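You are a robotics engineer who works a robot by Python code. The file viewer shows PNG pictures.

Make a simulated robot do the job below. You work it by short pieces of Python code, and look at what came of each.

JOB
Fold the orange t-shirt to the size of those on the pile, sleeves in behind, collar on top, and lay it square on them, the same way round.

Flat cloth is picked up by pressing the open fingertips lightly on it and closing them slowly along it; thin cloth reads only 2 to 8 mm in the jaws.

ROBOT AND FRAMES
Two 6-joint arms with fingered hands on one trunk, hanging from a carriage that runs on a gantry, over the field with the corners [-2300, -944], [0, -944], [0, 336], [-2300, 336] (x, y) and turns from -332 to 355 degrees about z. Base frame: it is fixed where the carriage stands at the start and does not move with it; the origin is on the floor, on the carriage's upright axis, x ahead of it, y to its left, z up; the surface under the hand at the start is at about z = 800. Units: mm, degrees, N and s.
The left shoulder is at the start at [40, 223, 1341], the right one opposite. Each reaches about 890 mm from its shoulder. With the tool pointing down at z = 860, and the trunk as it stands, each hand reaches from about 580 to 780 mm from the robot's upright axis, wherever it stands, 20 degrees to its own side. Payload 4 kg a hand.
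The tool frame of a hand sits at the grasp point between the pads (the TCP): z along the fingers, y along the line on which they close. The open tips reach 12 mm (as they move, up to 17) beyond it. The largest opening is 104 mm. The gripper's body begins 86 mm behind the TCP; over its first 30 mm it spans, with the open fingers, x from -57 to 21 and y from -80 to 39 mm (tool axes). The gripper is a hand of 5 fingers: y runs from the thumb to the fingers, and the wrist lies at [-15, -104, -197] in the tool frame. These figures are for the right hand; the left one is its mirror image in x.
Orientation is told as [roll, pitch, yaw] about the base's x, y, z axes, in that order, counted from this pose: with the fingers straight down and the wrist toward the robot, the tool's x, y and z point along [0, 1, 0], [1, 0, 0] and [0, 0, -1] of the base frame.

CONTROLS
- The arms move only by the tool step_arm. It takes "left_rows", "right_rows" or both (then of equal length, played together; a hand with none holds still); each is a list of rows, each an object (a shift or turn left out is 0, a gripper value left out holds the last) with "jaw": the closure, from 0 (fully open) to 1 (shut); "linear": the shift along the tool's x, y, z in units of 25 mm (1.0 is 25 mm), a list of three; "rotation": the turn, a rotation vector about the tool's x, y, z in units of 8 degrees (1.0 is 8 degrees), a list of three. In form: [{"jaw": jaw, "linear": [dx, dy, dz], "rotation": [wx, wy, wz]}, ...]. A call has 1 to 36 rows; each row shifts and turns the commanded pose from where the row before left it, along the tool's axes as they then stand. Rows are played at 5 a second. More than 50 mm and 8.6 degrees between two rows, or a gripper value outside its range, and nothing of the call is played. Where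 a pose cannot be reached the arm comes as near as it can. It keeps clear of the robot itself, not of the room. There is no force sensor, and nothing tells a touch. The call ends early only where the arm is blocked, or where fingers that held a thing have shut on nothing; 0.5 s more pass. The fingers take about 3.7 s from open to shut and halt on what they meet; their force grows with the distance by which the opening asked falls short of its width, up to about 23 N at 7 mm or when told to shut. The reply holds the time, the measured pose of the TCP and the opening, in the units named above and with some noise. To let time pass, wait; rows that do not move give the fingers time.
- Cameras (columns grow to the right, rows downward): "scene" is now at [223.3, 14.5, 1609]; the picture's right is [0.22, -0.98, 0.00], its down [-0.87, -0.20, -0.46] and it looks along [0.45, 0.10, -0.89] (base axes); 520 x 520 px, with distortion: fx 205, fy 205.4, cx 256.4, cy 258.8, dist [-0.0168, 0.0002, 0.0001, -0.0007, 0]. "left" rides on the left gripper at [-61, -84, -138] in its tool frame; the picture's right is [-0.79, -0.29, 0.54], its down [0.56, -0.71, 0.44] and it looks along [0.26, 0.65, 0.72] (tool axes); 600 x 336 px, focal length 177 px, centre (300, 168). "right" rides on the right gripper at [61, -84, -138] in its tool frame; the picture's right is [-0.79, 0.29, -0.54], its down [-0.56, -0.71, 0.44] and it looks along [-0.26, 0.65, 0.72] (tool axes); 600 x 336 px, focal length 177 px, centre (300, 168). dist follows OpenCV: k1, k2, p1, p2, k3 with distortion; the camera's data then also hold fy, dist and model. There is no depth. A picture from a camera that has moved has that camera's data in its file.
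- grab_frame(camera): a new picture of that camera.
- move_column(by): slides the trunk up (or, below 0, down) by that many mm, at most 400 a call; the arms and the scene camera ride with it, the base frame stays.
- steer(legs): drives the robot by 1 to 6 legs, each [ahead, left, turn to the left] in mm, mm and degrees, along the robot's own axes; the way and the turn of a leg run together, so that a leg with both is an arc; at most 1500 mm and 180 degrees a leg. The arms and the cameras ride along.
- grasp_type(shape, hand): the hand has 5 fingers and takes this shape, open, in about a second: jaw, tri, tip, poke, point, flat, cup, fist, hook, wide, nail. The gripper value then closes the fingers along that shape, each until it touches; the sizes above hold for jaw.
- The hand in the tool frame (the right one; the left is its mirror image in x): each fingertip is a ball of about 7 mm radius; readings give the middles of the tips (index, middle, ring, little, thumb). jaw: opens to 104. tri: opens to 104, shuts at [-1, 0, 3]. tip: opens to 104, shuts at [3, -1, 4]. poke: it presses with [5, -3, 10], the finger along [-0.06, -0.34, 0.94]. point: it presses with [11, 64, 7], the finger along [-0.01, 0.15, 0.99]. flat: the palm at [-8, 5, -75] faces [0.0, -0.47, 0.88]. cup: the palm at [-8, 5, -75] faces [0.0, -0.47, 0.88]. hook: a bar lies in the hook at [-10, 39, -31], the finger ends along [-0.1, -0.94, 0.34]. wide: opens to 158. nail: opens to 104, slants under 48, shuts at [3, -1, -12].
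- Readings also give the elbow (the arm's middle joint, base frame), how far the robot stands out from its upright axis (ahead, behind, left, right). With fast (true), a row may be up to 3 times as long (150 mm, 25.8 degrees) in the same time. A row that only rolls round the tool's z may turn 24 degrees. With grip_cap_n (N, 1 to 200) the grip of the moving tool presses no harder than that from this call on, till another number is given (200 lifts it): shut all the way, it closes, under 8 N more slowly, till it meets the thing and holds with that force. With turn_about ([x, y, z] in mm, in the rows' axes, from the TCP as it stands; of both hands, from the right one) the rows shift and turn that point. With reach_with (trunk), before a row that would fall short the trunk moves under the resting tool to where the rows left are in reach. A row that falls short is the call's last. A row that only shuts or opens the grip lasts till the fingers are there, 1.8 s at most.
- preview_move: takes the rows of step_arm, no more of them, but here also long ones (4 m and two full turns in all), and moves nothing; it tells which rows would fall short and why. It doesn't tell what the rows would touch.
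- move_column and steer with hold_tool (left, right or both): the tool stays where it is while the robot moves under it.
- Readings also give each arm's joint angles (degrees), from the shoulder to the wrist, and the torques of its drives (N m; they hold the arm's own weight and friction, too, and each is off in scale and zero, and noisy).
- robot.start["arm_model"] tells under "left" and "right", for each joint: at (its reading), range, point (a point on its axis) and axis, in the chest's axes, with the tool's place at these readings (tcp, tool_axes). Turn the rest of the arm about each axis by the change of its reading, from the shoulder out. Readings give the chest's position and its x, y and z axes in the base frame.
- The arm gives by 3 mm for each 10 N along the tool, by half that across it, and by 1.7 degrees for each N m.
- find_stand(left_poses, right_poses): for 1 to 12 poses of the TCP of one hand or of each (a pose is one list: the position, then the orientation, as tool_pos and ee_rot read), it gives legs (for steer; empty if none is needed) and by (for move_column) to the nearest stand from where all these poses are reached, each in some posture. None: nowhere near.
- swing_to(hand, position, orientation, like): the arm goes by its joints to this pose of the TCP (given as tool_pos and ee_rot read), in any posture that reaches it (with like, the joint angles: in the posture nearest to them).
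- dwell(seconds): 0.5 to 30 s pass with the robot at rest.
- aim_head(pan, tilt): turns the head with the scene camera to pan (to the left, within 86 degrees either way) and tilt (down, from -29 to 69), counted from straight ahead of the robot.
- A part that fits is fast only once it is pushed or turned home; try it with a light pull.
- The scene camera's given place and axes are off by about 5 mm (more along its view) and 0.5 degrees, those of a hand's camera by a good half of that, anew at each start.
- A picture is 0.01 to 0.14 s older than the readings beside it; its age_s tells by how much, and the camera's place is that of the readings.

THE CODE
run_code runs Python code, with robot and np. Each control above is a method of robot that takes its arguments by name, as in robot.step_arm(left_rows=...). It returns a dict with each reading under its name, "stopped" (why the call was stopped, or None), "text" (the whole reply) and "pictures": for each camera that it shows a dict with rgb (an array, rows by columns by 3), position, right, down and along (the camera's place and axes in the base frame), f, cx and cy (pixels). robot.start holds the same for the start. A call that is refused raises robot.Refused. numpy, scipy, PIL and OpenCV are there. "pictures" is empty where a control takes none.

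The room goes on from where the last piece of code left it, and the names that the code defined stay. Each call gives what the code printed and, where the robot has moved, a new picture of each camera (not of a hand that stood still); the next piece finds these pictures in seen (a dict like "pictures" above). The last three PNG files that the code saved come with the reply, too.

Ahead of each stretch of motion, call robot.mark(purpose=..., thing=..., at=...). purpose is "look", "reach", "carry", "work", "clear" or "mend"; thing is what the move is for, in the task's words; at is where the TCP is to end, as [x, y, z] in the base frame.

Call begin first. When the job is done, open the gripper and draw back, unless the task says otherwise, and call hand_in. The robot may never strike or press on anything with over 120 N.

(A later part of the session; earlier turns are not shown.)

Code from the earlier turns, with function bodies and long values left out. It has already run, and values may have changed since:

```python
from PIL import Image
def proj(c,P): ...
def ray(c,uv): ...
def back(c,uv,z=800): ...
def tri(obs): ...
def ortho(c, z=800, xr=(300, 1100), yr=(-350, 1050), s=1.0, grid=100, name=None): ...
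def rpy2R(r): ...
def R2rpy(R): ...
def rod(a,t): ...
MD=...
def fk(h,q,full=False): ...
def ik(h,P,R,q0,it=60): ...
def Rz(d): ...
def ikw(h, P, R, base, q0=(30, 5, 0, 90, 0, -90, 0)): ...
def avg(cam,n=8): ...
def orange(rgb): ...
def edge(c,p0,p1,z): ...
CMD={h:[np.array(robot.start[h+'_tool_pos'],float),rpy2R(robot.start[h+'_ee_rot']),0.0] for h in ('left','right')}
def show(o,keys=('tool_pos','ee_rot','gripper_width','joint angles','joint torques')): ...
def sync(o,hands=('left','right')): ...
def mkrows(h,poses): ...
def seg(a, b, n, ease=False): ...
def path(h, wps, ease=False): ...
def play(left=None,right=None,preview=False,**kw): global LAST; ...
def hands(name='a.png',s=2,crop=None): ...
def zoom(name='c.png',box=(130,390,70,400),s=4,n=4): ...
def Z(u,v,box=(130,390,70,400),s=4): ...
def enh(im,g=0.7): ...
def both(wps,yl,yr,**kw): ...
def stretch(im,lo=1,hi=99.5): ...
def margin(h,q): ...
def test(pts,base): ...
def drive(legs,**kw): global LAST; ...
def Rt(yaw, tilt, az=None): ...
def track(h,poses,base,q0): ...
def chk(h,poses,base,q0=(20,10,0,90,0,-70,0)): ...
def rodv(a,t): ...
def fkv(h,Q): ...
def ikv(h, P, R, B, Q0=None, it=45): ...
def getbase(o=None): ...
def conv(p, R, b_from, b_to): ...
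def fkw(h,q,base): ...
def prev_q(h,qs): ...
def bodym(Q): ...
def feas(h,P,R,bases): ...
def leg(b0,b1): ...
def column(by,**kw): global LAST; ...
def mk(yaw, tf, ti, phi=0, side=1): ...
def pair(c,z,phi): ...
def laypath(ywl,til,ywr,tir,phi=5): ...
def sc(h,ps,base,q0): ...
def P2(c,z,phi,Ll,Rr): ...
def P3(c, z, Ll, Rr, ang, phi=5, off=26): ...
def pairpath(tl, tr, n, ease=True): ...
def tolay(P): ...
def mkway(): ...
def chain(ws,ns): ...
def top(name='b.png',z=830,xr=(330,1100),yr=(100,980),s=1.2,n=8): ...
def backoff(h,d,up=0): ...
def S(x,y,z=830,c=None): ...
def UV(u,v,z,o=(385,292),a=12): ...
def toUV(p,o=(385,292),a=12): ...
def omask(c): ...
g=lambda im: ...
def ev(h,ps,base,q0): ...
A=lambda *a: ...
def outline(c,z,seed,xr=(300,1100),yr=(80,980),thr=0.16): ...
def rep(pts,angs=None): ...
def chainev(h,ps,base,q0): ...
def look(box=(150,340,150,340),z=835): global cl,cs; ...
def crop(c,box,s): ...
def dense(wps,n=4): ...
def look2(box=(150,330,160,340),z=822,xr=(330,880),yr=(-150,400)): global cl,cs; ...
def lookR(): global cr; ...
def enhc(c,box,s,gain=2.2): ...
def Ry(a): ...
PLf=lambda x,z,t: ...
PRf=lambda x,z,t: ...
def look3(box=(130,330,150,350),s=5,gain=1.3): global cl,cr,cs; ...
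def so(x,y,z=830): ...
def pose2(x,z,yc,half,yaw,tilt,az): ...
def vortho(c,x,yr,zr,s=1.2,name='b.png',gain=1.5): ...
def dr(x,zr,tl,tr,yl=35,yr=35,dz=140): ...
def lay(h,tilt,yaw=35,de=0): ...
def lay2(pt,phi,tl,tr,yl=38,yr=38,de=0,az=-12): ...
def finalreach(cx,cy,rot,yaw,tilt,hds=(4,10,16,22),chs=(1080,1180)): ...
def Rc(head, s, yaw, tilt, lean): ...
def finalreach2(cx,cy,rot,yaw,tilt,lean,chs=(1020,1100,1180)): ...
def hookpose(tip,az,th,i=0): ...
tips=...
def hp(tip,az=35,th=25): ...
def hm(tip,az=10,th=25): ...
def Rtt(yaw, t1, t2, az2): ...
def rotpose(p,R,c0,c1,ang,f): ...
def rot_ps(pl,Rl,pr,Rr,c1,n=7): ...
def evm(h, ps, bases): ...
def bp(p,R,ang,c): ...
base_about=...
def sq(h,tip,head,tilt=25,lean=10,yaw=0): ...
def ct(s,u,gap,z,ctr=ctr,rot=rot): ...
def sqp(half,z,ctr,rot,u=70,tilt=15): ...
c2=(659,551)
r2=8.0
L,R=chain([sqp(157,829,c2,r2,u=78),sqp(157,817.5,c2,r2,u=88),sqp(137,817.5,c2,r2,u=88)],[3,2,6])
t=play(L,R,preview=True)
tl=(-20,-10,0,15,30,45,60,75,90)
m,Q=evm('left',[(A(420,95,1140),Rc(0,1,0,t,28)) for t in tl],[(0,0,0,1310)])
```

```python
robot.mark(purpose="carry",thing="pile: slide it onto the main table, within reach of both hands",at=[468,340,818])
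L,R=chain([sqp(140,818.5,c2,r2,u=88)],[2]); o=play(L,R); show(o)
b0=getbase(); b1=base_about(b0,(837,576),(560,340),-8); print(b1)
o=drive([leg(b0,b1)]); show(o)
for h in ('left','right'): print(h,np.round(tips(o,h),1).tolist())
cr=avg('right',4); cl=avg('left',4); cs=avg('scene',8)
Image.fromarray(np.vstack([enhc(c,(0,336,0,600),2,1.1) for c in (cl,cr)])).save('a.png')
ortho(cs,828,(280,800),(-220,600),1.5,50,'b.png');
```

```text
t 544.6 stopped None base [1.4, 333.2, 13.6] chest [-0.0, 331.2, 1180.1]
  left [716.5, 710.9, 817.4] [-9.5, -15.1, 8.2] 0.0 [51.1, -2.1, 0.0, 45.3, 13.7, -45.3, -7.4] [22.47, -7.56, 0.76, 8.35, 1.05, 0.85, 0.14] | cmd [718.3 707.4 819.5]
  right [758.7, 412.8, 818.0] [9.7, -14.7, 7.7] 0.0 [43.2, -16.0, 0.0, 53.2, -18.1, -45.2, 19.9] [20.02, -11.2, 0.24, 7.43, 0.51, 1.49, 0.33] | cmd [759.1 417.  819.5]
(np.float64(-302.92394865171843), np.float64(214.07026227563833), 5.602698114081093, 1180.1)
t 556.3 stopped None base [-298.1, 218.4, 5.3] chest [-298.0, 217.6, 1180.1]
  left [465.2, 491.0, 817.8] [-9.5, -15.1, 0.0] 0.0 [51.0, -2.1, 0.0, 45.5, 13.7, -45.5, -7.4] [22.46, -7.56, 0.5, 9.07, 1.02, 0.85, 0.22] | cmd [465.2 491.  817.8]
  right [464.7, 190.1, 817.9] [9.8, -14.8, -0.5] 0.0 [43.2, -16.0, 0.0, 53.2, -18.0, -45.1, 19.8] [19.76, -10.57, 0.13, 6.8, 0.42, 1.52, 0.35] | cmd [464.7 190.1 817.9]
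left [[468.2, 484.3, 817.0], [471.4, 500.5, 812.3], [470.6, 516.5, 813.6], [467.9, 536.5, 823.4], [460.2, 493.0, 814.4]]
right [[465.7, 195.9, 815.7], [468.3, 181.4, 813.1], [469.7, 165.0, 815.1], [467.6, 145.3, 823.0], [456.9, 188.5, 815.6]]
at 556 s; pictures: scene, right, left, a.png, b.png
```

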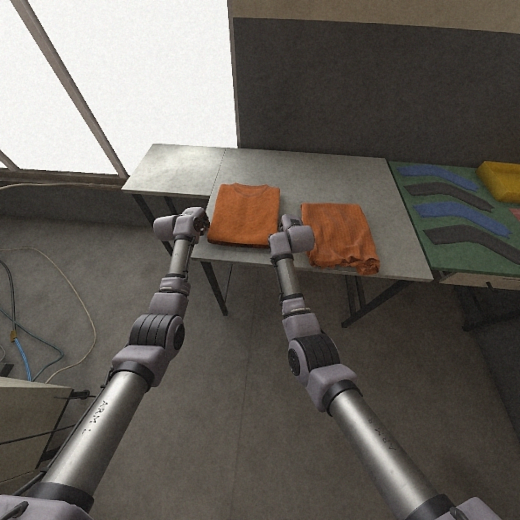

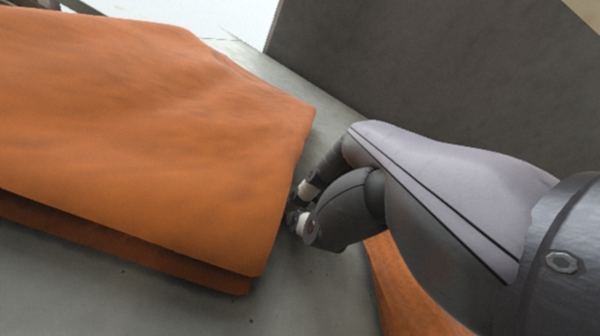

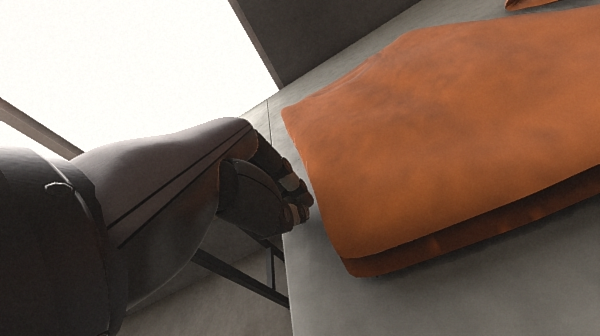

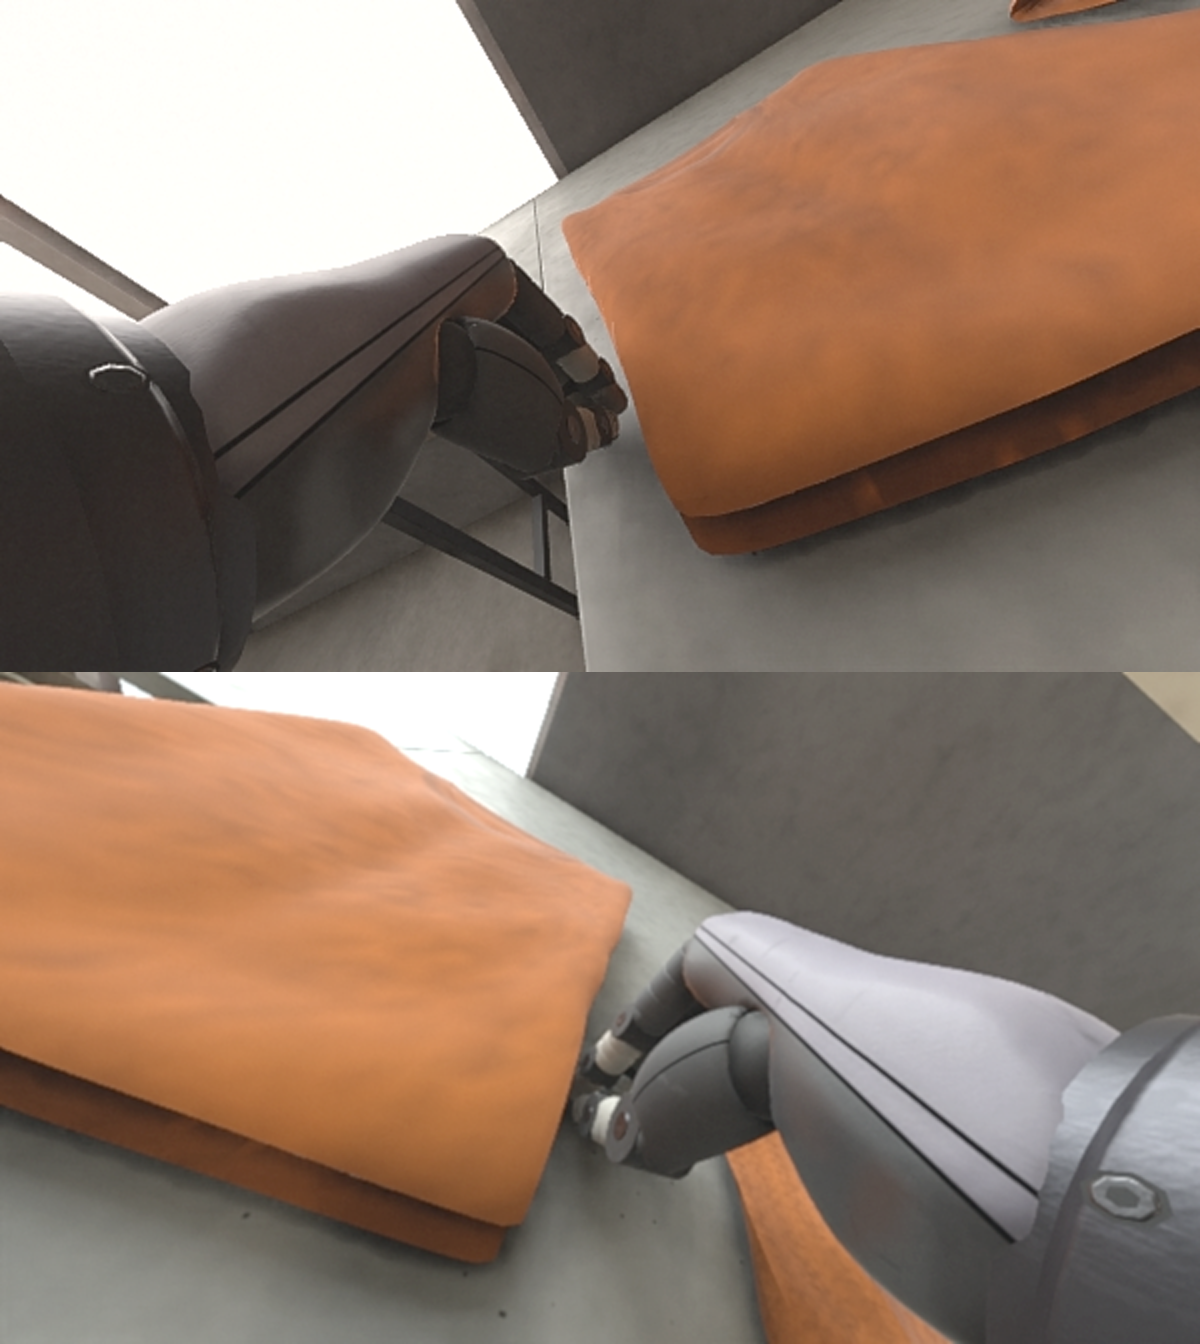

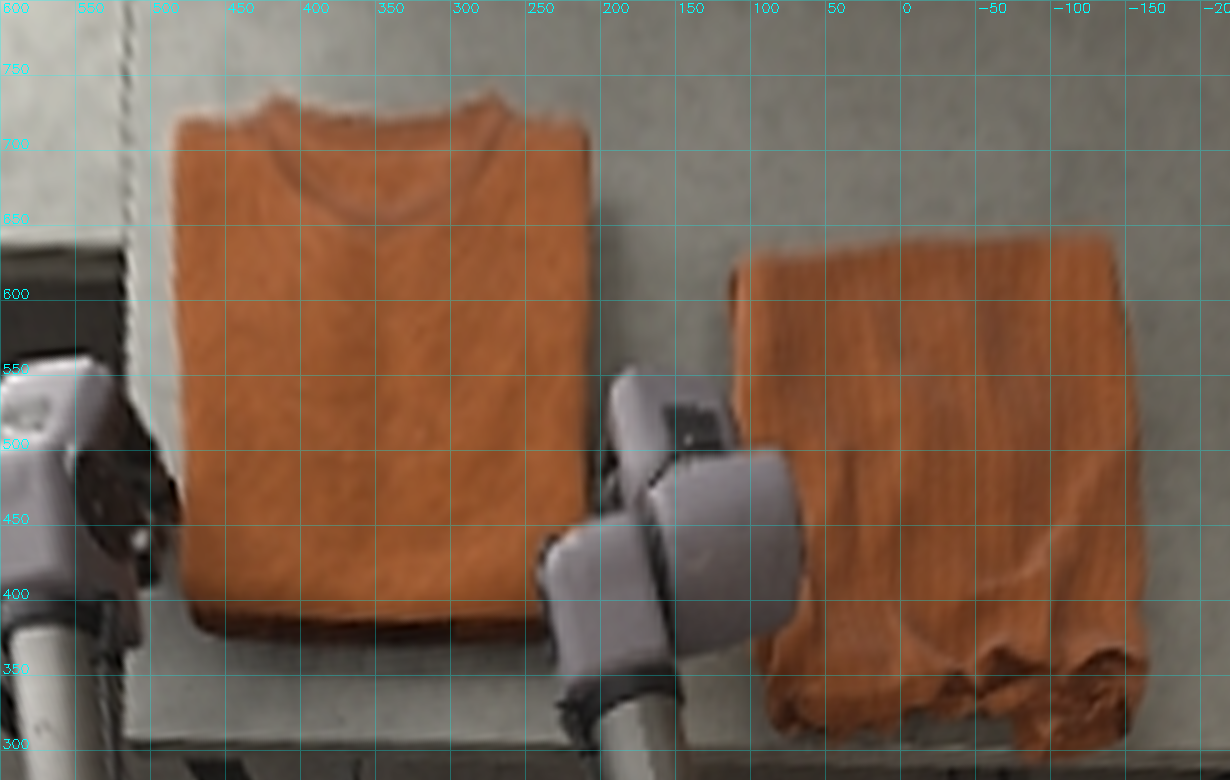

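```python
def chain_ik(h,ps,bases,q0):
    Qs=[];ms=[];E=[];q=q0
    for (p,R),b in zip(ps,bases):
        m,Q,pts=ev(h,[(p,R)],b,q); q=Q[0]; Qs.append(q); ms.append(m[0]);E.append(pts[0,2])
    return np.array(ms),np.array(Qs),np.array(E)
qs=[35,0,0,70,20,-80,-55]
for lean in (45,60):
 for bx in (-200,-260,-320):
  for cz in (1020,1100,1180):
    b=(bx,0,0,cz)
    ps=[(A(405,85,819),Rt(-lean,0)),(A(340,90,819),Rt(-lean,0)),(A(300,130,860),Rt(-lean,30)),(A(270,150,830),Rt(-lean,60)),(A(280,140,785),Rt(-lean,85)),(A(312,97,785),Rc(0,1,0,85,lean)),(A(310,97,815),Rc(0,1,0,85,lean)),
        (A(340,97,870),Rc(0,1,0,60,lean)),(A(380,97,920),Rc(0,1,0,30,lean)),(A(420,97,950),Rc(0,1,0,0,lean))]
    m,Q,E=chain_ik('left',ps,[b]*len(ps),qs)
    print(lean,bx,cz,np.round(m),np.round(Q[5]),np.round(E[5]))
```

```text
45 -200 1020 [  3. -21.   7.   6.  12.  24.  24.   7.   7.   9.] [  -2.   13.    0.  109.  137.  -38. -103.] [-142.  298.  683.]
45 -200 1100 [ 1. -7. 11. 15. 12. 19. 21. 11.  5. 13.] [  -1.   11.    0.   92.  145.  -51. -116.] [-135.  287.  761.]
45 -200 1180 [-0. -7. 13. 28. 12. 16. 17. 16.  6. 11.] [   4.    9.    0.   70.  148.  -65. -127.] [-106.  275.  843.]
45 -260 1020 [ 9.  3. 16. 16. 20. 21. 21.  9. 11. 18.] [   8.   10.    0.   98.  134.  -41. -101.] [-144.  284.  689.]
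45 -260 1100 [ 7.  1. 13. 25. 17. 20. 21. 12.  9. 17.] [   9.    9.    0.   80.  143.  -53. -116.] [-135.  277.  770.]
45 -260 1180 [ 6. -0. 12. 29. 15. 17. 18. 15.  8. 15.] [  16.    8.    0.   54.  147.  -69. -128.] [-97. 268. 861.]
45 -320 1020 [12.  9. 18. 27. 25. 20. 20. 11. 15. 20.] [  18.    9.    0.   84.  134.  -45. -103.] [-145.  274.  706.]
45 -320 1100 [12.  7. 15. 27. 20. 20. 20. 13. 13. 20.] [  21.    8.    0.   64.  142.  -58. -118.] [-129.  269.  793.]
45 -320 1180 [12.  6. 14. 26. 18. -8. 19. 16. 12. 19.] [  37.    7.    0.   18.  146.  -82. -136.] [-76. 263. 904.]
60 -200 1020 [  1. -46.  14.  16.  16.  25.  27.  21.  16.  21.] [  5.  16.   0.  99. 139. -53. -93.] [-100.  315.  692.]
60 -200 1100 [ 5. -1. 18. 26. 17. 22. 23. 23. 15. 19.] [   7.   13.    0.   83.  142.  -65. -104.] [-91. 299. 770.]
60 -200 1180 [ 5. -2. 22. 37. 19. 21. 22. 23. 15. 16.] [  13.   10.    0.   58.  142.  -79. -116.] [-54. 285. 857.]
60 -260 1020 [11.  0. 23. 27. 22. 24. 25. 20. 19. 23.] [ 15.  13.   0.  86. 136. -57. -93.] [-102.  299.  704.]
60 -260 1100 [11.  6. 22. 37. 21. 22. 23. 21. 16. 21.] [  18.   11.    0.   68.  140.  -69. -105.] [-87. 288. 788.]
60 -260 1180 [10.  5. 20. 33. 23. 24. 22. 21. 16. 19.] [  31.    9.    0.   30.  140.  -88. -122.] [-20. 276. 904.]
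60 -320 1020 [14. 10. 25. 35. 26. 24. 25. 21. 21. 24.] [ 27.  11.   0.  70. 135. -62. -96.] [-100.  286.  732.]
60 -320 1100 [14. 11. 24. 32. 25. 25. 24. 22. 20. 24.] [  33.    9.    0.   44.  138.  -77. -111.] [-69. 278. 832.]
60 -320 1180 [   -8. -1267. -1113. -1176. -1231. -1285. -1263. -1281. -1102. -1036.] [ 170.  -23.    0.    2.  164. -115. -172.] [-255.   89. 1497.]
at 556 s; pictures: none, as the robot has not moved
```

```python
tl2=(30,15,0,-15,-30,-45,-60,-75,-90)
for lean in (55,70):
 for ahead,z in ((560,960),(620,900),(660,885),(700,885)):
  for cz in (1100,1180,1260,1340):
    b=(0,0,0,cz)
    ps=[(A(ahead,97,z),Rc(0,1,0,t,lean)) for t in tl2]
    m,Q,E=chain_ik('left',ps,[b]*len(ps),[35,5,0,70,60,-60,-50])
    print(lean,ahead,z,cz,np.round(m),np.round(Q[5]),round(E[5,2]))
```

```text
55 560 960 1100 [  12.   12.   15.    7.  -11.  -48.  -78. -101. -119.] [  49.    1.    0.   97.   54. -115.   77.] 895
55 560 960 1180 [ 12.  11.  12.  14.   5. -14. -48. -74. -92.] [  41.    0.    0.   95.   48. -115.   68.] 938
55 560 960 1260 [ 13.  11.  11.  12.  14.   5.  -7. -33. -43.] [  35.   -0.    0.   89.   44. -110.   59.] 994
55 560 960 1340 [ 14.  12.  11.  11.  12.  15.   8.   5. -19.] [  31.   -0.    0.   80.   41. -100.   50.] 1061
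55 620 900 1100 [ 13.  13.  15.  18.   9.   2. -15. -21. -30.] [  52.    0.    0.   77.   45. -113.   62.] 911
55 620 900 1180 [ 13.  12.  13.  16.  17.  10.   5.  -5. -28.] [  46.   -0.    0.   71.   42. -105.   54.] 965
55 620 900 1260 [ 14.  13.  13.  14.  17.  19.  17. -29. -64.] [ 44.  -0.   0.  61.  41. -96.  46.] 1033
55 620 900 1340 [ 16.  14.  13.  14.  17.  20. -22. -57. -91.] [ 47.  -0.   0.  42.  41. -83.  35.] 1125
55 660 885 1100 [ 15.  15.  17.  19.  16.  10.  10. -33. -47.] [  59.   -0.    0.   59.   43. -105.   54.] 949
55 660 885 1180 [ 15.  14.  16.  18.  20.  18. -12. -49. -77.] [ 56.  -0.   0.  51.  41. -97.  47.] 1010
55 660 885 1260 [ 16.  14.  15.  17.  20.  23. -31. -64. -96.] [ 59.  -0.   0.  30.  41. -83.  35.] 1107
55 660 885 1340 [  19.   16.   16.   18.   22.  -25.  -56.  -87. -119.] [ 53.  -0.   0.  30.  40. -77.  32.] 1194
55 700 885 1100 [ 17.  18.  19.  21.  22.  23. -37. -72. -85.] [ 75.  -0.   0.  26.  41. -92.  43.] 1042
55 700 885 1180 [  17.   17.   18.   20.   23.  -11.  -46.  -79. -104.] [ 67.  -0.   0.  29.  40. -88.  40.] 1113
55 700 885 1260 [  19.   18.   18.   20.   16.  -32.  -64.  -97. -131.] [ 61.  -0.   0.  27.  39. -82.  35.] 1161
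55 700 885 1340 [  -1.    1.    3.   -8.  -30.  -58.  -89. -121. -154.] [ 63.  -0.   0.  10.  40. -70.  27.] 1172
70 560 960 1100 [ 20.  19.  19.  21.  12.   4. -19. -49. -73.] [  40.    6.    0.  106.   60. -111.   88.] 859
70 560 960 1180 [ 20.  18.  17.  18.  19.  10.   2. -26. -54.] [  33.    5.    0.  103.   56. -105.   79.] 907
70 560 960 1260 [ 20.  18.  17.  16.  17.  17.   8.   1. -23.] [ 27.   4.   0.  96.  53. -98.  69.] 968
70 560 960 1340 [20. 18. 17. 15. 16. 16. 16.  9.  4.] [ 24.   3.   0.  86.  52. -90.  58.] 1039
70 620 900 1100 [ 20.  19.  19.  20.  21.  12.   4.  -8. -29.] [  43.    4.    0.   87.   54. -103.   74.] 871
70 620 900 1180 [20. 18. 17. 18. 20. 19. 11.  5.  3.] [ 38.   3.   0.  81.  52. -96.  65.] 929
70 620 900 1260 [ 20.  18.  17.  17.  18.  20.  20.  16. -22.] [ 36.   3.   0.  70.  51. -88.  55.] 1000
70 620 900 1340 [ 22.  19.  18.  17.  19.  20.  24. -23. -51.] [ 38.   3.   0.  52.  53. -78.  42.] 1088
70 660 885 1100 [ 21.  20.  21.  21.  23.  17.  10.   7. -23.] [ 50.   3.   0.  72.  52. -98.  67.] 900
70 660 885 1180 [ 21.  20.  19.  20.  21.  23.  18.  -8. -40.] [ 46.   3.   0.  64.  51. -91.  58.] 963
70 660 885 1260 [ 23.  20.  20.  20.  21.  23.  -4. -30. -57.] [ 47.   2.   0.  49.  52. -81.  46.] 1045
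70 660 885 1340 [-21.  25.  23.  22.  24. -13. -34. -59. -85.] [ 49.   2.   0.  31.  54. -71.  34.] 1176
70 700 885 1100 [ 24.  22.  22.  23.  25.  23.  22. -33. -63.] [ 59.   2.   0.  54.  51. -92.  60.] 949
70 700 885 1180 [ 24.  22.  22.  22.  24.  25. -16. -46. -75.] [ 58.   2.   0.  41.  51. -84.  49.] 1024
70 700 885 1260 [ 25.  24.  23.  23.  25. -16. -40. -66. -93.] [ 64.   2.   0.  15.  54. -71.  33.] 1099
70 700 885 1340 [ -50.  -30.  -17.  -18.  -27.  -43.  -64.  -88. -114.] [ 51.   2.   0.  29.  52. -70.  36.] 1187
at 556 s; pictures: none, as the robot has not moved
```

```python
robot.mark(purpose="clear",thing="pile: let go",at=[465,340,890])
bT=(-300,-30,0,1110.0); b0=getbase()
pl=(A(410,62,885),Rt(-62,0)); pr=(A(410,-120,885),Rt(62,0))
l=conv(*pl,bT,b0); r=conv(*pr,bT,b0)
L=path('left',[(CMD['left'][0]+A(0,22,4),None,None,2),(CMD['left'][0]+A(0,22,70),None,None,3),(l[0],l[1],None,10)])
R=path('right',[(CMD['right'][0]+A(0,-20,4),None,None,2),(CMD['right'][0]+A(0,-20,70),None,None,3),(r[0],r[1],None,10)])
t=play(L,R,preview=True); print(t)
if 'fall short' not in t:
    o=play(L,R); show(o)
    robot.mark(purpose="reach",thing="orange t-shirt: press its collar end",at=[410,-29,885])
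    o=drive([leg(getbase(),bT)]); show(o)
    o=column(bT[3]-getbase()[3]); show(o)
    cr=avg('right',4); cl=avg('left',4); cs=avg('scene',8)
    Image.fromarray(np.vstack([enhc(c,(0,336,0,600),2,1.2) for c in (cl,cr)])).save('a.png')
    Image.fromarray(np.vstack([ortho(c,815,(270,470),(-200,140),3,50) for c in (cl,cr)])).save('b.png')
    ortho(cs,828,(280,800),(-220,600),1.5,50,'c.png');
```

```text
every row is in reach
left fingertips at the last pose, as now bent (base frame): [[396.0, 369.0, 954.0], [410.0, 376.0, 951.0], [424.0, 385.0, 955.0], [439.0, 394.0, 968.0], [399.0, 381.0, 954.0]]
right fingertips at the last pose, as now bent (base frame): [[412.0, 201.0, 952.0], [426.0, 196.0, 951.0], [442.0, 192.0, 955.0], [459.0, 186.0, 967.0], [415.0, 190.0, 954.0]]
t 559.7 stopped None base [-298.2, 218.3, 5.3] chest [-298.2, 217.7, 1180.1]
  left [399.2, 374.3, 956.6] [-0.3, -0.5, -56.8] 0.0 [66.8, -8.4, 0.0, 48.9, 26.8, -92.5, -48.2] [22.46, -2.75, 0.93, 8.02, 0.05, 0.63, -0.02] | cmd [400.2 376.1 955.1]
  right [415.7, 198.1, 956.0] [-0.2, -0.1, 67.8] 0.0 [66.8, -9.0, 0.0, 48.8, 26.0, -92.3, -48.4] [21.36, -1.96, 0.18, 6.75, -0.22, 0.46, 0.09] | cmd [417.3 194.9 955.1]
t 562.0 stopped None base [-298.9, -31.7, -0.0] chest [-300.3, -29.3, 1180.1]
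  left [408.7, 60.4, 956.3] [-0.3, -0.5, -62.2] 0.0 [66.8, -8.4, 0.0, 48.9, 26.8, -92.4, -48.1] [22.77, -2.17, 0.76, 7.97, -0.01, 0.72, -0.09] | cmd [408.7  60.4 956.3]
  right [408.8, -116.8, 955.3] [-0.1, -0.2, 62.2] 0.0 [66.8, -8.9, 0.0, 48.7, 26.0, -92.1, -48.3] [21.69, -1.7, 0.21, 6.63, -0.25, 0.42, 0.04] | cmd [ 408.8 -116.8  955.3]
t 563.4 stopped None base [-298.9, -32.0, -0.0] chest [-300.0, -29.9, 1110.7]
  left [409.0, 59.7, 887.5] [-0.3, -0.5, -62.2] 0.0 [66.7, -8.4, 0.0, 49.0, 26.8, -92.5, -48.0] [22.59, -2.73, 0.54, 7.55, -0.05, 0.83, -0.15] | cmd [409.   59.7 887.5]
  right [409.2, -117.5, 886.0] [-0.2, -0.2, 62.2] 0.0 [66.7, -8.9, 0.0, 48.8, 26.0, -92.2, -48.3] [21.32, -1.89, 0.16, 6.43, -0.21, 0.49, 0.0] | cmd [ 409.2 -117.5  886. ]
at 563 s; pictures: scene, right, left, a.png, b.png, c.png
```

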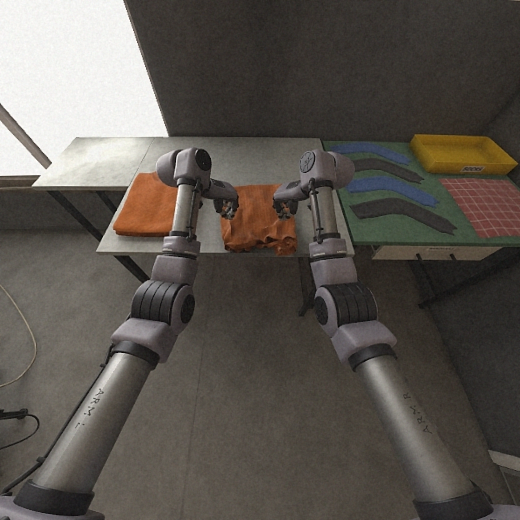

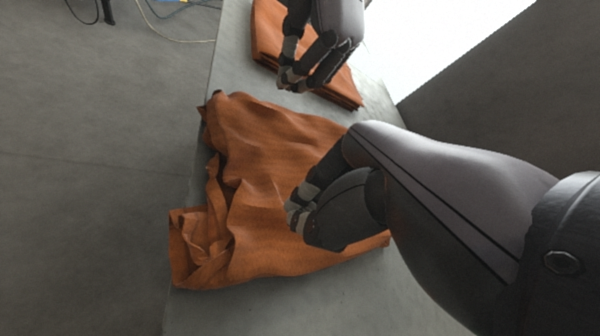

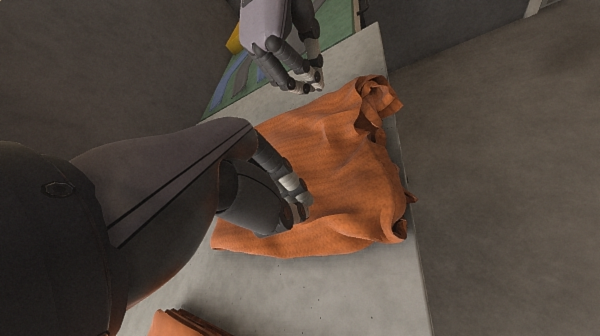

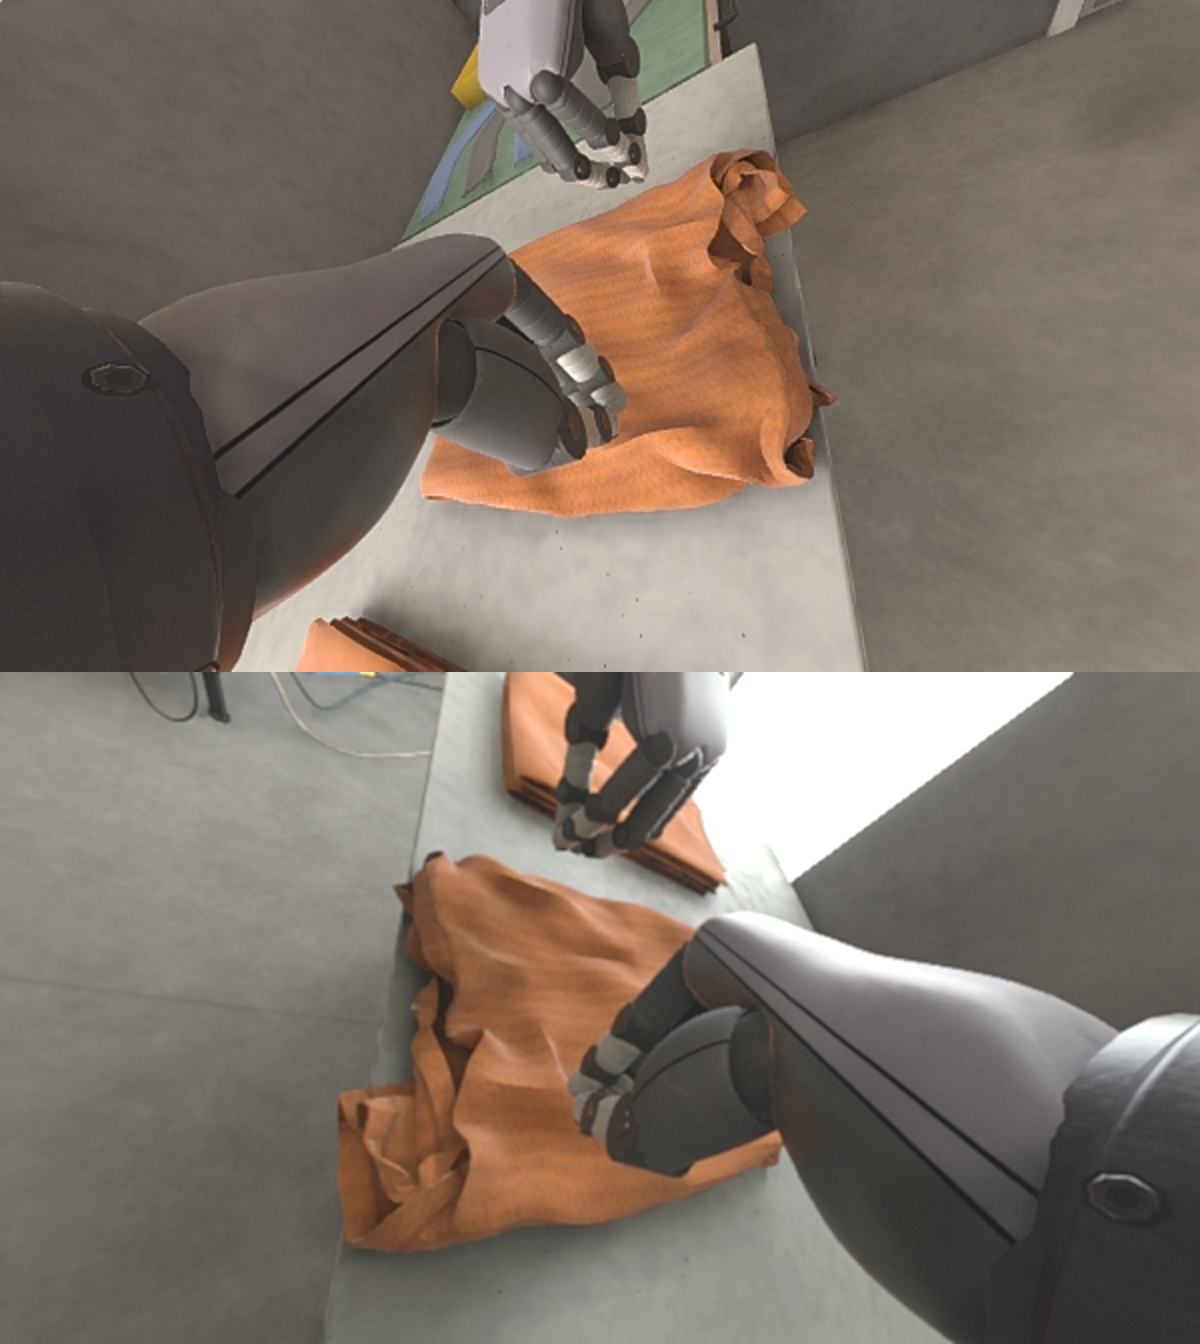

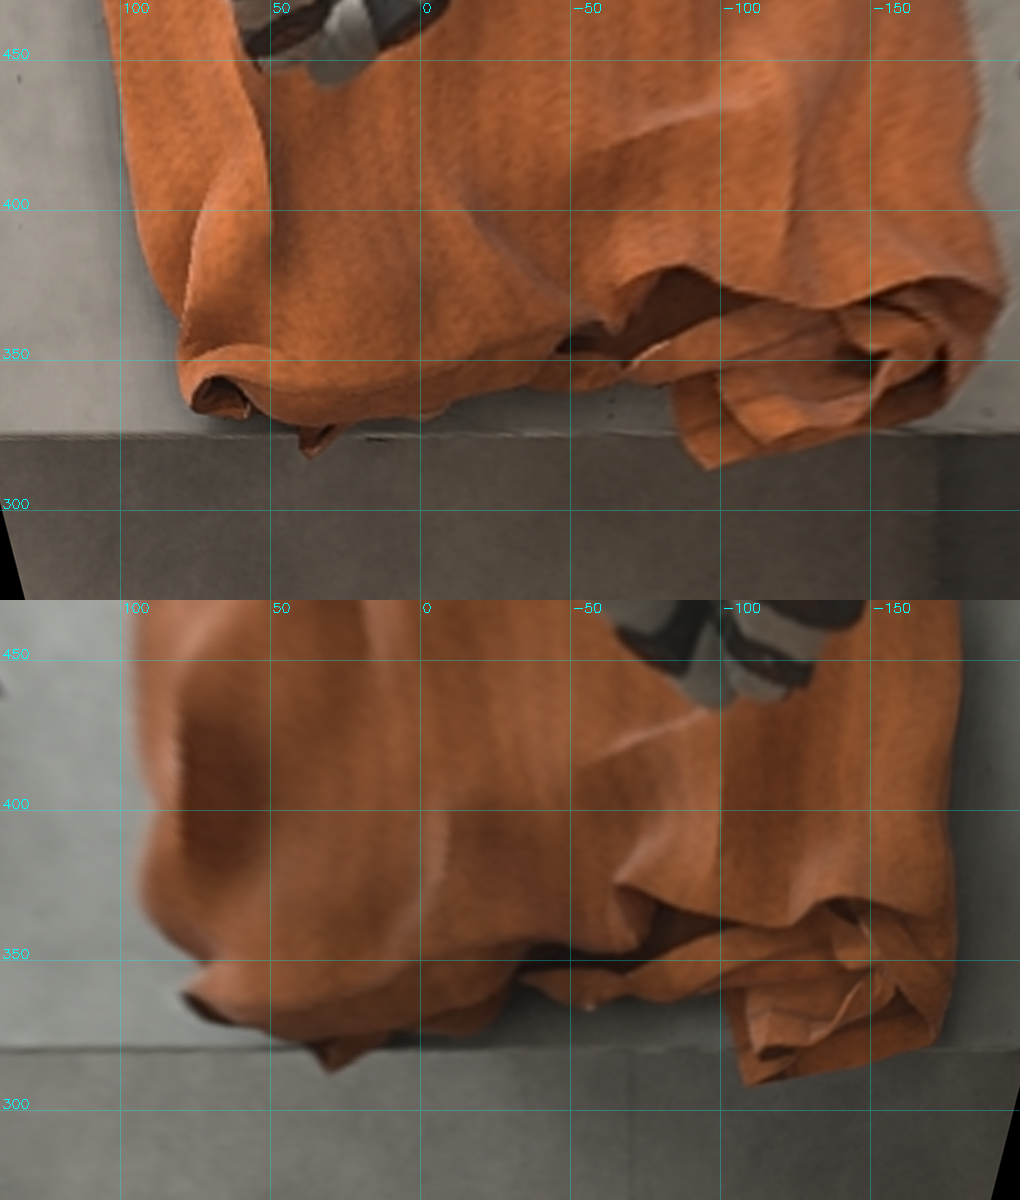

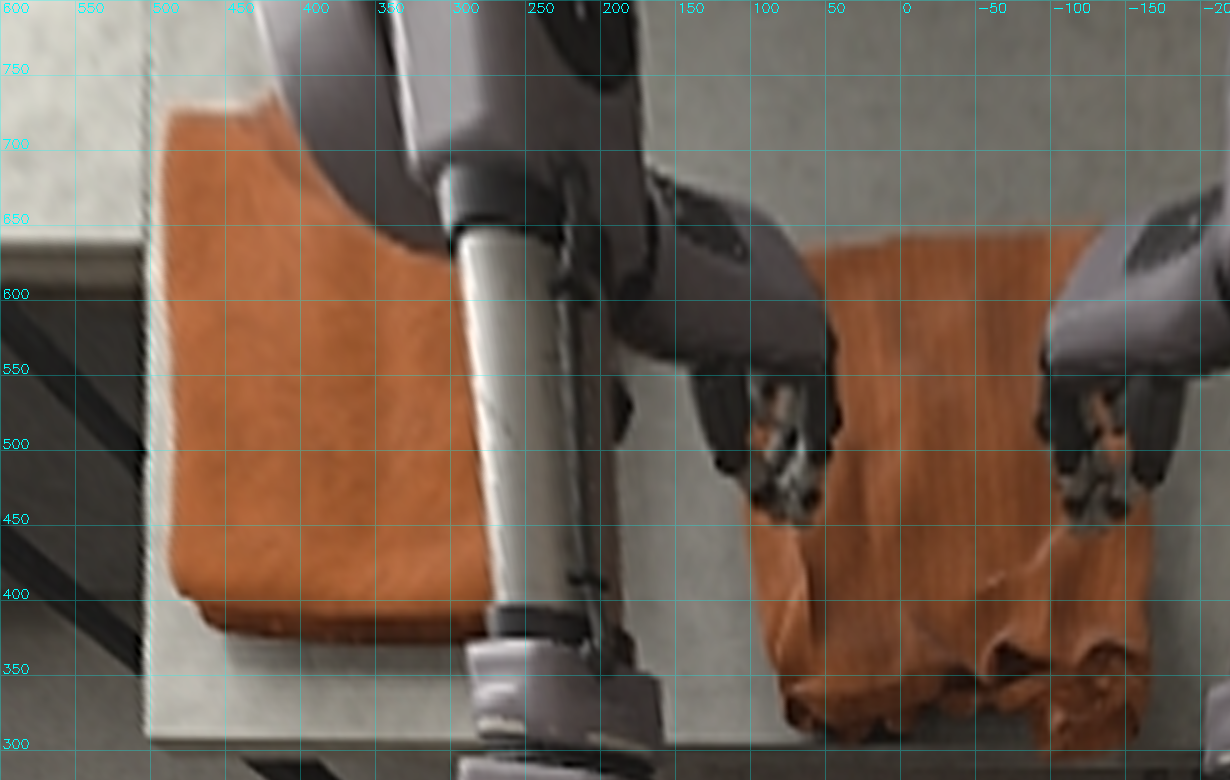

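```python
robot.mark(purpose="work",thing="orange t-shirt: stroke the right hem forward",at=[352,-135,826])
L=path('left',[((410,77,840),None,None,3),((410,77,817),None,None,3),(None,None,None,11)])
R=path('right',[((445,-122,850),None,None,3),((445,-122,825),None,None,3),((350,-136,824),None,None,7),((352,-138,858),None,None,2),((402,-146,862),None,None,2)])
t=play(L,R,preview=True); print(t)
if 'fall short' not in t:
    o=play(L,R); show(o)
    cr=avg('right',4); cl=avg('left',4); cs=avg('scene',8)
    Image.fromarray(np.vstack([enhc(c,(0,336,0,600),2,1.2) for c in (cl,cr)])).save('a.png')
    Image.fromarray(np.vstack([ortho(c,815,(270,470),(-200,140),3,50) for c in (cl,cr)])).save('b.png')
```

```text
right hand would fall short: row 3, 6 (row 3: the arm is stretched; short by 13.0 mm and 0.0 degrees; another posture of the arm reaches the last pose; with reach_with the robot looks for a place from which the rows are in reach)
left fingertips at the last pose, as now bent (base frame): [[406.0, 72.0, 812.0], [420.0, 79.0, 811.0], [434.0, 86.0, 815.0], [451.0, 94.0, 827.0], [409.0, 84.0, 814.0]]
right fingertips at the last pose, as now bent (base frame): [[397.0, -141.0, 857.0], [411.0, -148.0, 857.0], [426.0, -154.0, 861.0], [442.0, -162.0, 873.0], [399.0, -154.0, 860.0]]
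at 563 s; pictures: scene
```

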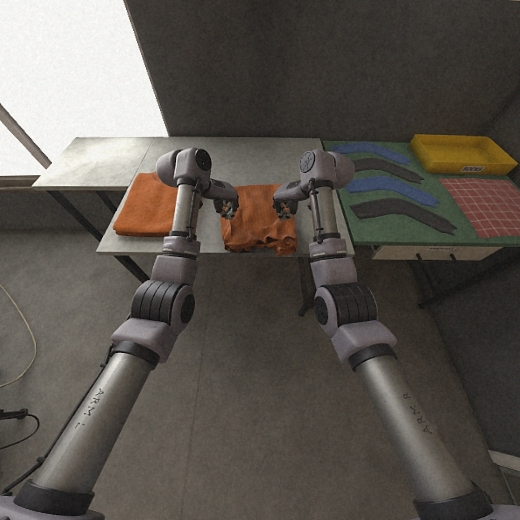

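```python
L=path('left',[((410,77,840),None,None,3),((410,77,817),None,None,3),(None,None,None,11)])
R=path('right',[((424,-124,850),None,None,3),((426,-124,825),None,None,3),((350,-136,824),None,None,7),((352,-138,858),None,None,2),((402,-146,862),None,None,2)])
t=play(L,R,preview=True); print(t)
if 'fall short' not in t:
    o=play(L,R); show(o)
    cr=avg('right',4); cl=avg('left',4); cs=avg('scene',8)
    Image.fromarray(np.vstack([enhc(c,(0,336,0,600),2,1.2) for c in (cl,cr)])).save('a.png')
    Image.fromarray(np.vstack([ortho(c,815,(270,470),(-200,140),3,50) for c in (cl,cr)])).save('b.png')
```

```text
every row is in reach
left fingertips at the last pose, as now bent (base frame): [[406.0, 72.0, 812.0], [420.0, 79.0, 811.0], [434.0, 86.0, 815.0], [451.0, 94.0, 827.0], [409.0, 84.0, 814.0]]
right fingertips at the last pose, as now bent (base frame): [[397.0, -141.0, 857.0], [411.0, -148.0, 857.0], [426.0, -155.0, 861.0], [442.0, -162.0, 874.0], [399.0, -154.0, 860.0]]
t 567.2 stopped None base [-299.0, -32.0, -0.0] chest [-300.2, -29.8, 1110.6]
  left [409.7, 77.1, 815.9] [-0.3, -0.5, -62.2] 0.0 [62.6, -6.5, 0.0, 44.6, 27.9, -85.7, -53.5] [22.23, -2.19, 0.61, 6.87, -0.01, 0.6, -0.13] | cmd [410.  77. 817.]
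  right [401.0, -146.3, 862.3] [0.1, -0.1, 62.3] 0.0 [62.7, -6.2, 0.0, 53.0, 27.8, -93.6, -50.0] [21.13, -1.75, 0.13, 6.56, -0.25, 0.45, 0.04] | cmd [ 402. -146.  862.]
at 567 s; pictures: scene, right, left, a.png, b.png
```

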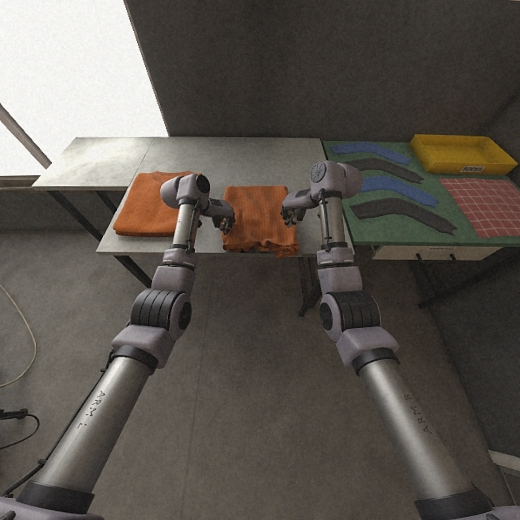

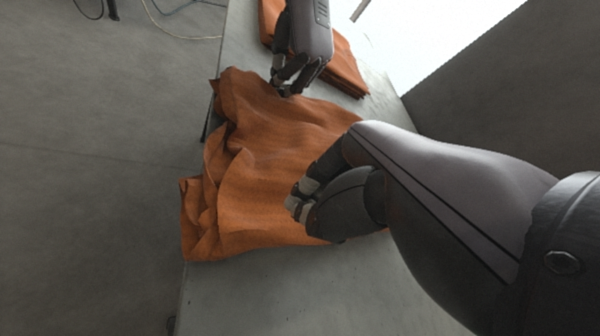

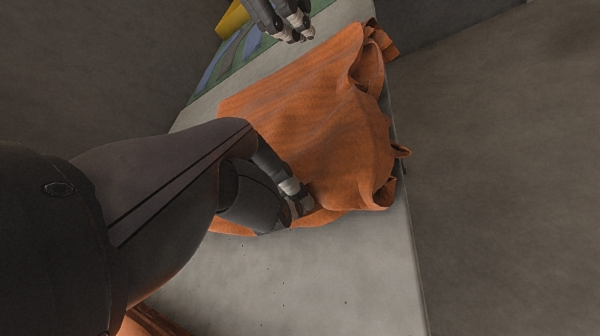

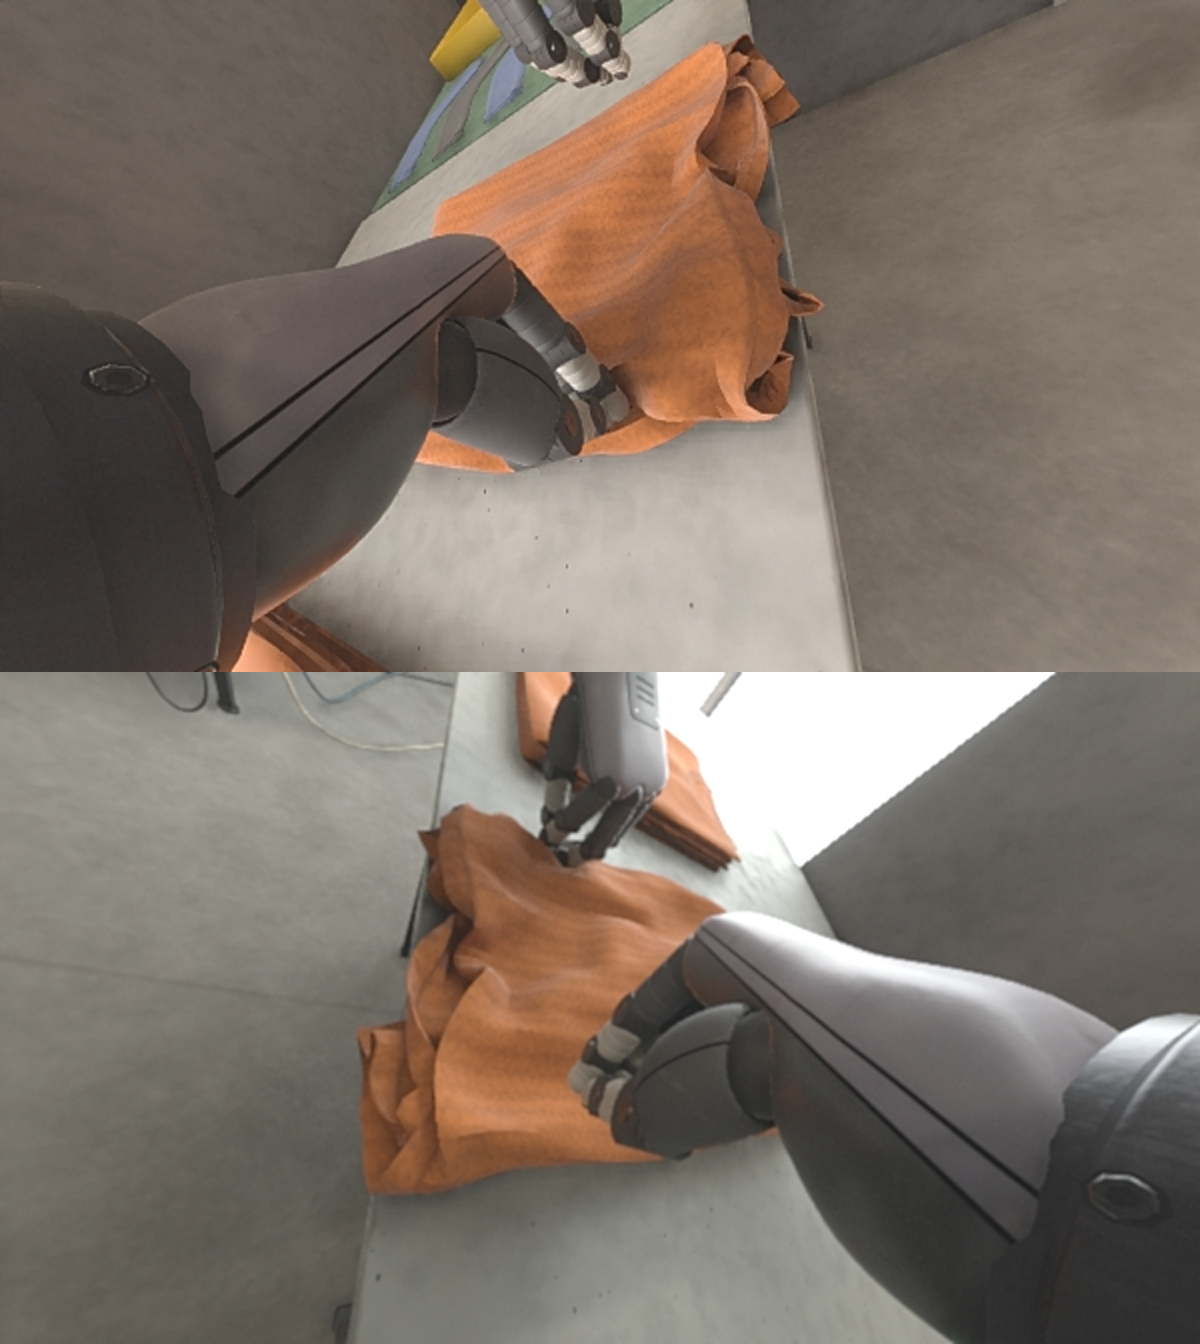

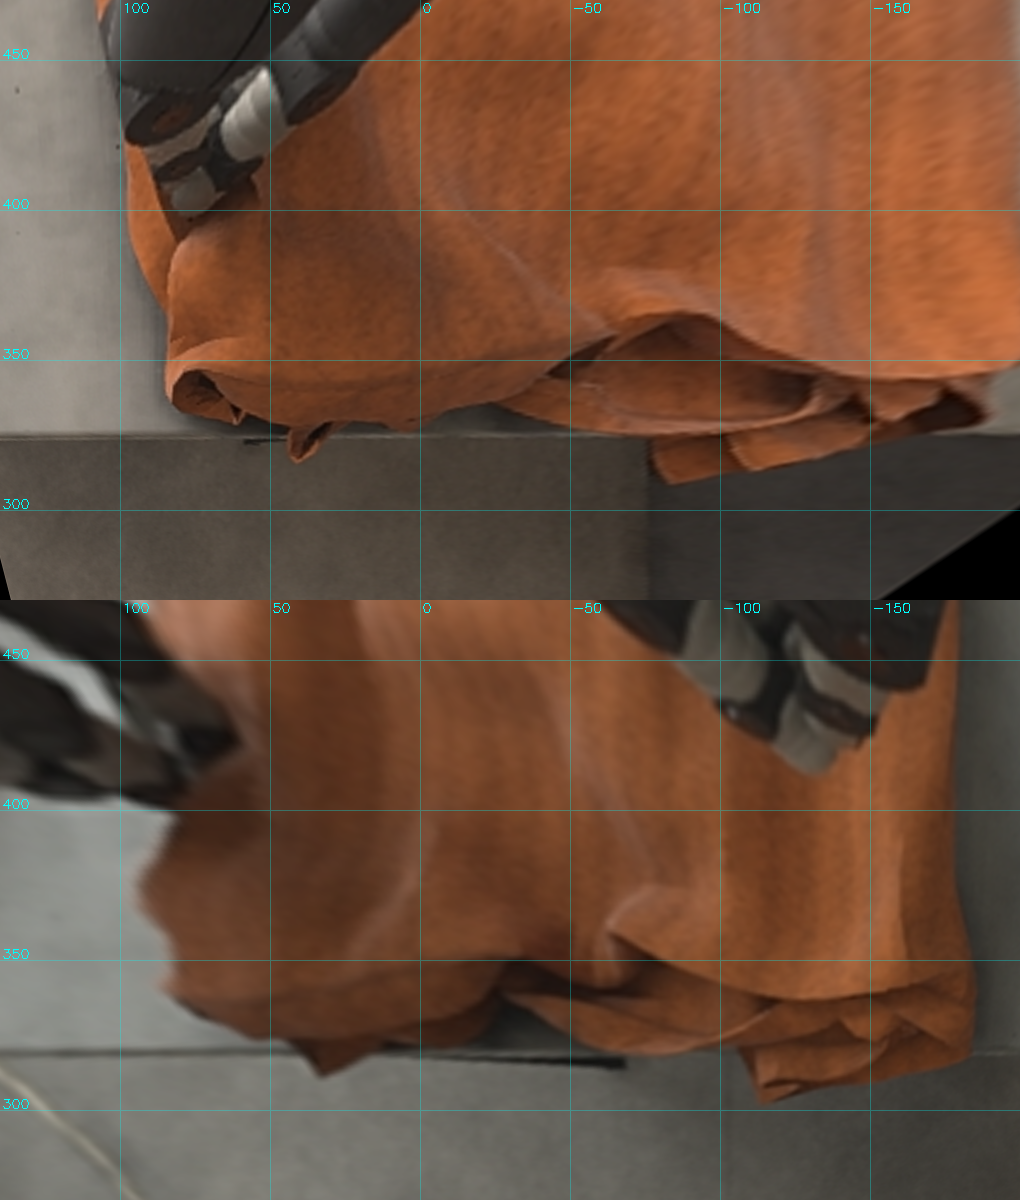

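```python
robot.mark(purpose="work",thing="orange t-shirt: draw the collar end over the table edge",at=[346,-33,816])
L=path('left',[((410,77,813.5),None,None,5)])
R=path('right',[((404,-148,835),None,None,2),((404,-148,816.5),None,None,3)])
o=play(L,R); show(o)
L=path('left',[((349,88,813.5),None,None,8)])
R=path('right',[((343,-152,816.5),None,None,8)])
t=play(L,R,preview=True); print(t)
if 'fall short' not in t:
    o=play(L,R); show(o)
    cr=avg('right',4); cl=avg('left',4); cs=avg('scene',8)
    Image.fromarray(np.vstack([enhc(c,(0,336,0,600),2,1.2) for c in (cl,cr)])).save('a.png')
    Image.fromarray(enhc(cs,(170,290,190,330),8,1.4)).save('c.png')
```

```text
t 568.7 stopped None base [-299.0, -32.0, -0.0] chest [-299.9, -29.9, 1110.8]
  left [410.6, 76.8, 814.9] [-0.3, -0.6, -62.2] 0.0 [62.7, -6.5, 0.0, 44.0, 28.0, -85.3, -53.7] [19.69, -1.3, 0.68, 6.62, -0.34, 0.64, -0.2] | cmd [410.   77.  813.5]
  right [404.6, -148.3, 818.9] [-0.3, -0.3, 62.2] 0.0 [60.7, -5.9, 0.0, 49.0, 27.8, -88.1, -53.3] [17.52, -1.24, 0.22, 4.79, -0.6, 0.08, -0.02] | cmd [ 404.  -148.   816.5]
every row is in reach
left fingertips at the last pose, as now bent (base frame): [[344.0, 87.0, 809.0], [359.0, 90.0, 807.0], [372.0, 101.0, 811.0], [387.0, 108.0, 824.0], [351.0, 92.0, 811.0]]
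right fingertips at the last pose, as now bent (base frame): [[338.0, -147.0, 812.0], [353.0, -153.0, 812.0], [365.0, -164.0, 816.0], [381.0, -171.0, 828.0], [344.0, -153.0, 816.0]]
t 570.8 stopped None base [-299.0, -32.0, -0.0] chest [-299.1, -29.9, 1110.7]
  left [350.3, 88.4, 814.2] [-0.1, -0.6, -62.1] 0.0 [47.9, -6.8, 0.0, 73.1, 27.0, -98.6, -48.3] [19.04, -2.56, 0.78, 5.95, -0.13, 0.18, -0.05] | cmd [349.   88.  813.5]
  right [345.7, -152.2, 819.1] [-0.6, -0.4, 62.1] 0.0 [47.3, -6.9, 0.0, 75.5, 26.5, -99.9, -48.1] [15.56, -1.51, 0.15, 3.91, -0.32, -0.51, 0.06] | cmd [ 343.  -152.   816.5]
at 571 s; pictures: scene, right, left, a.png, c.png
```

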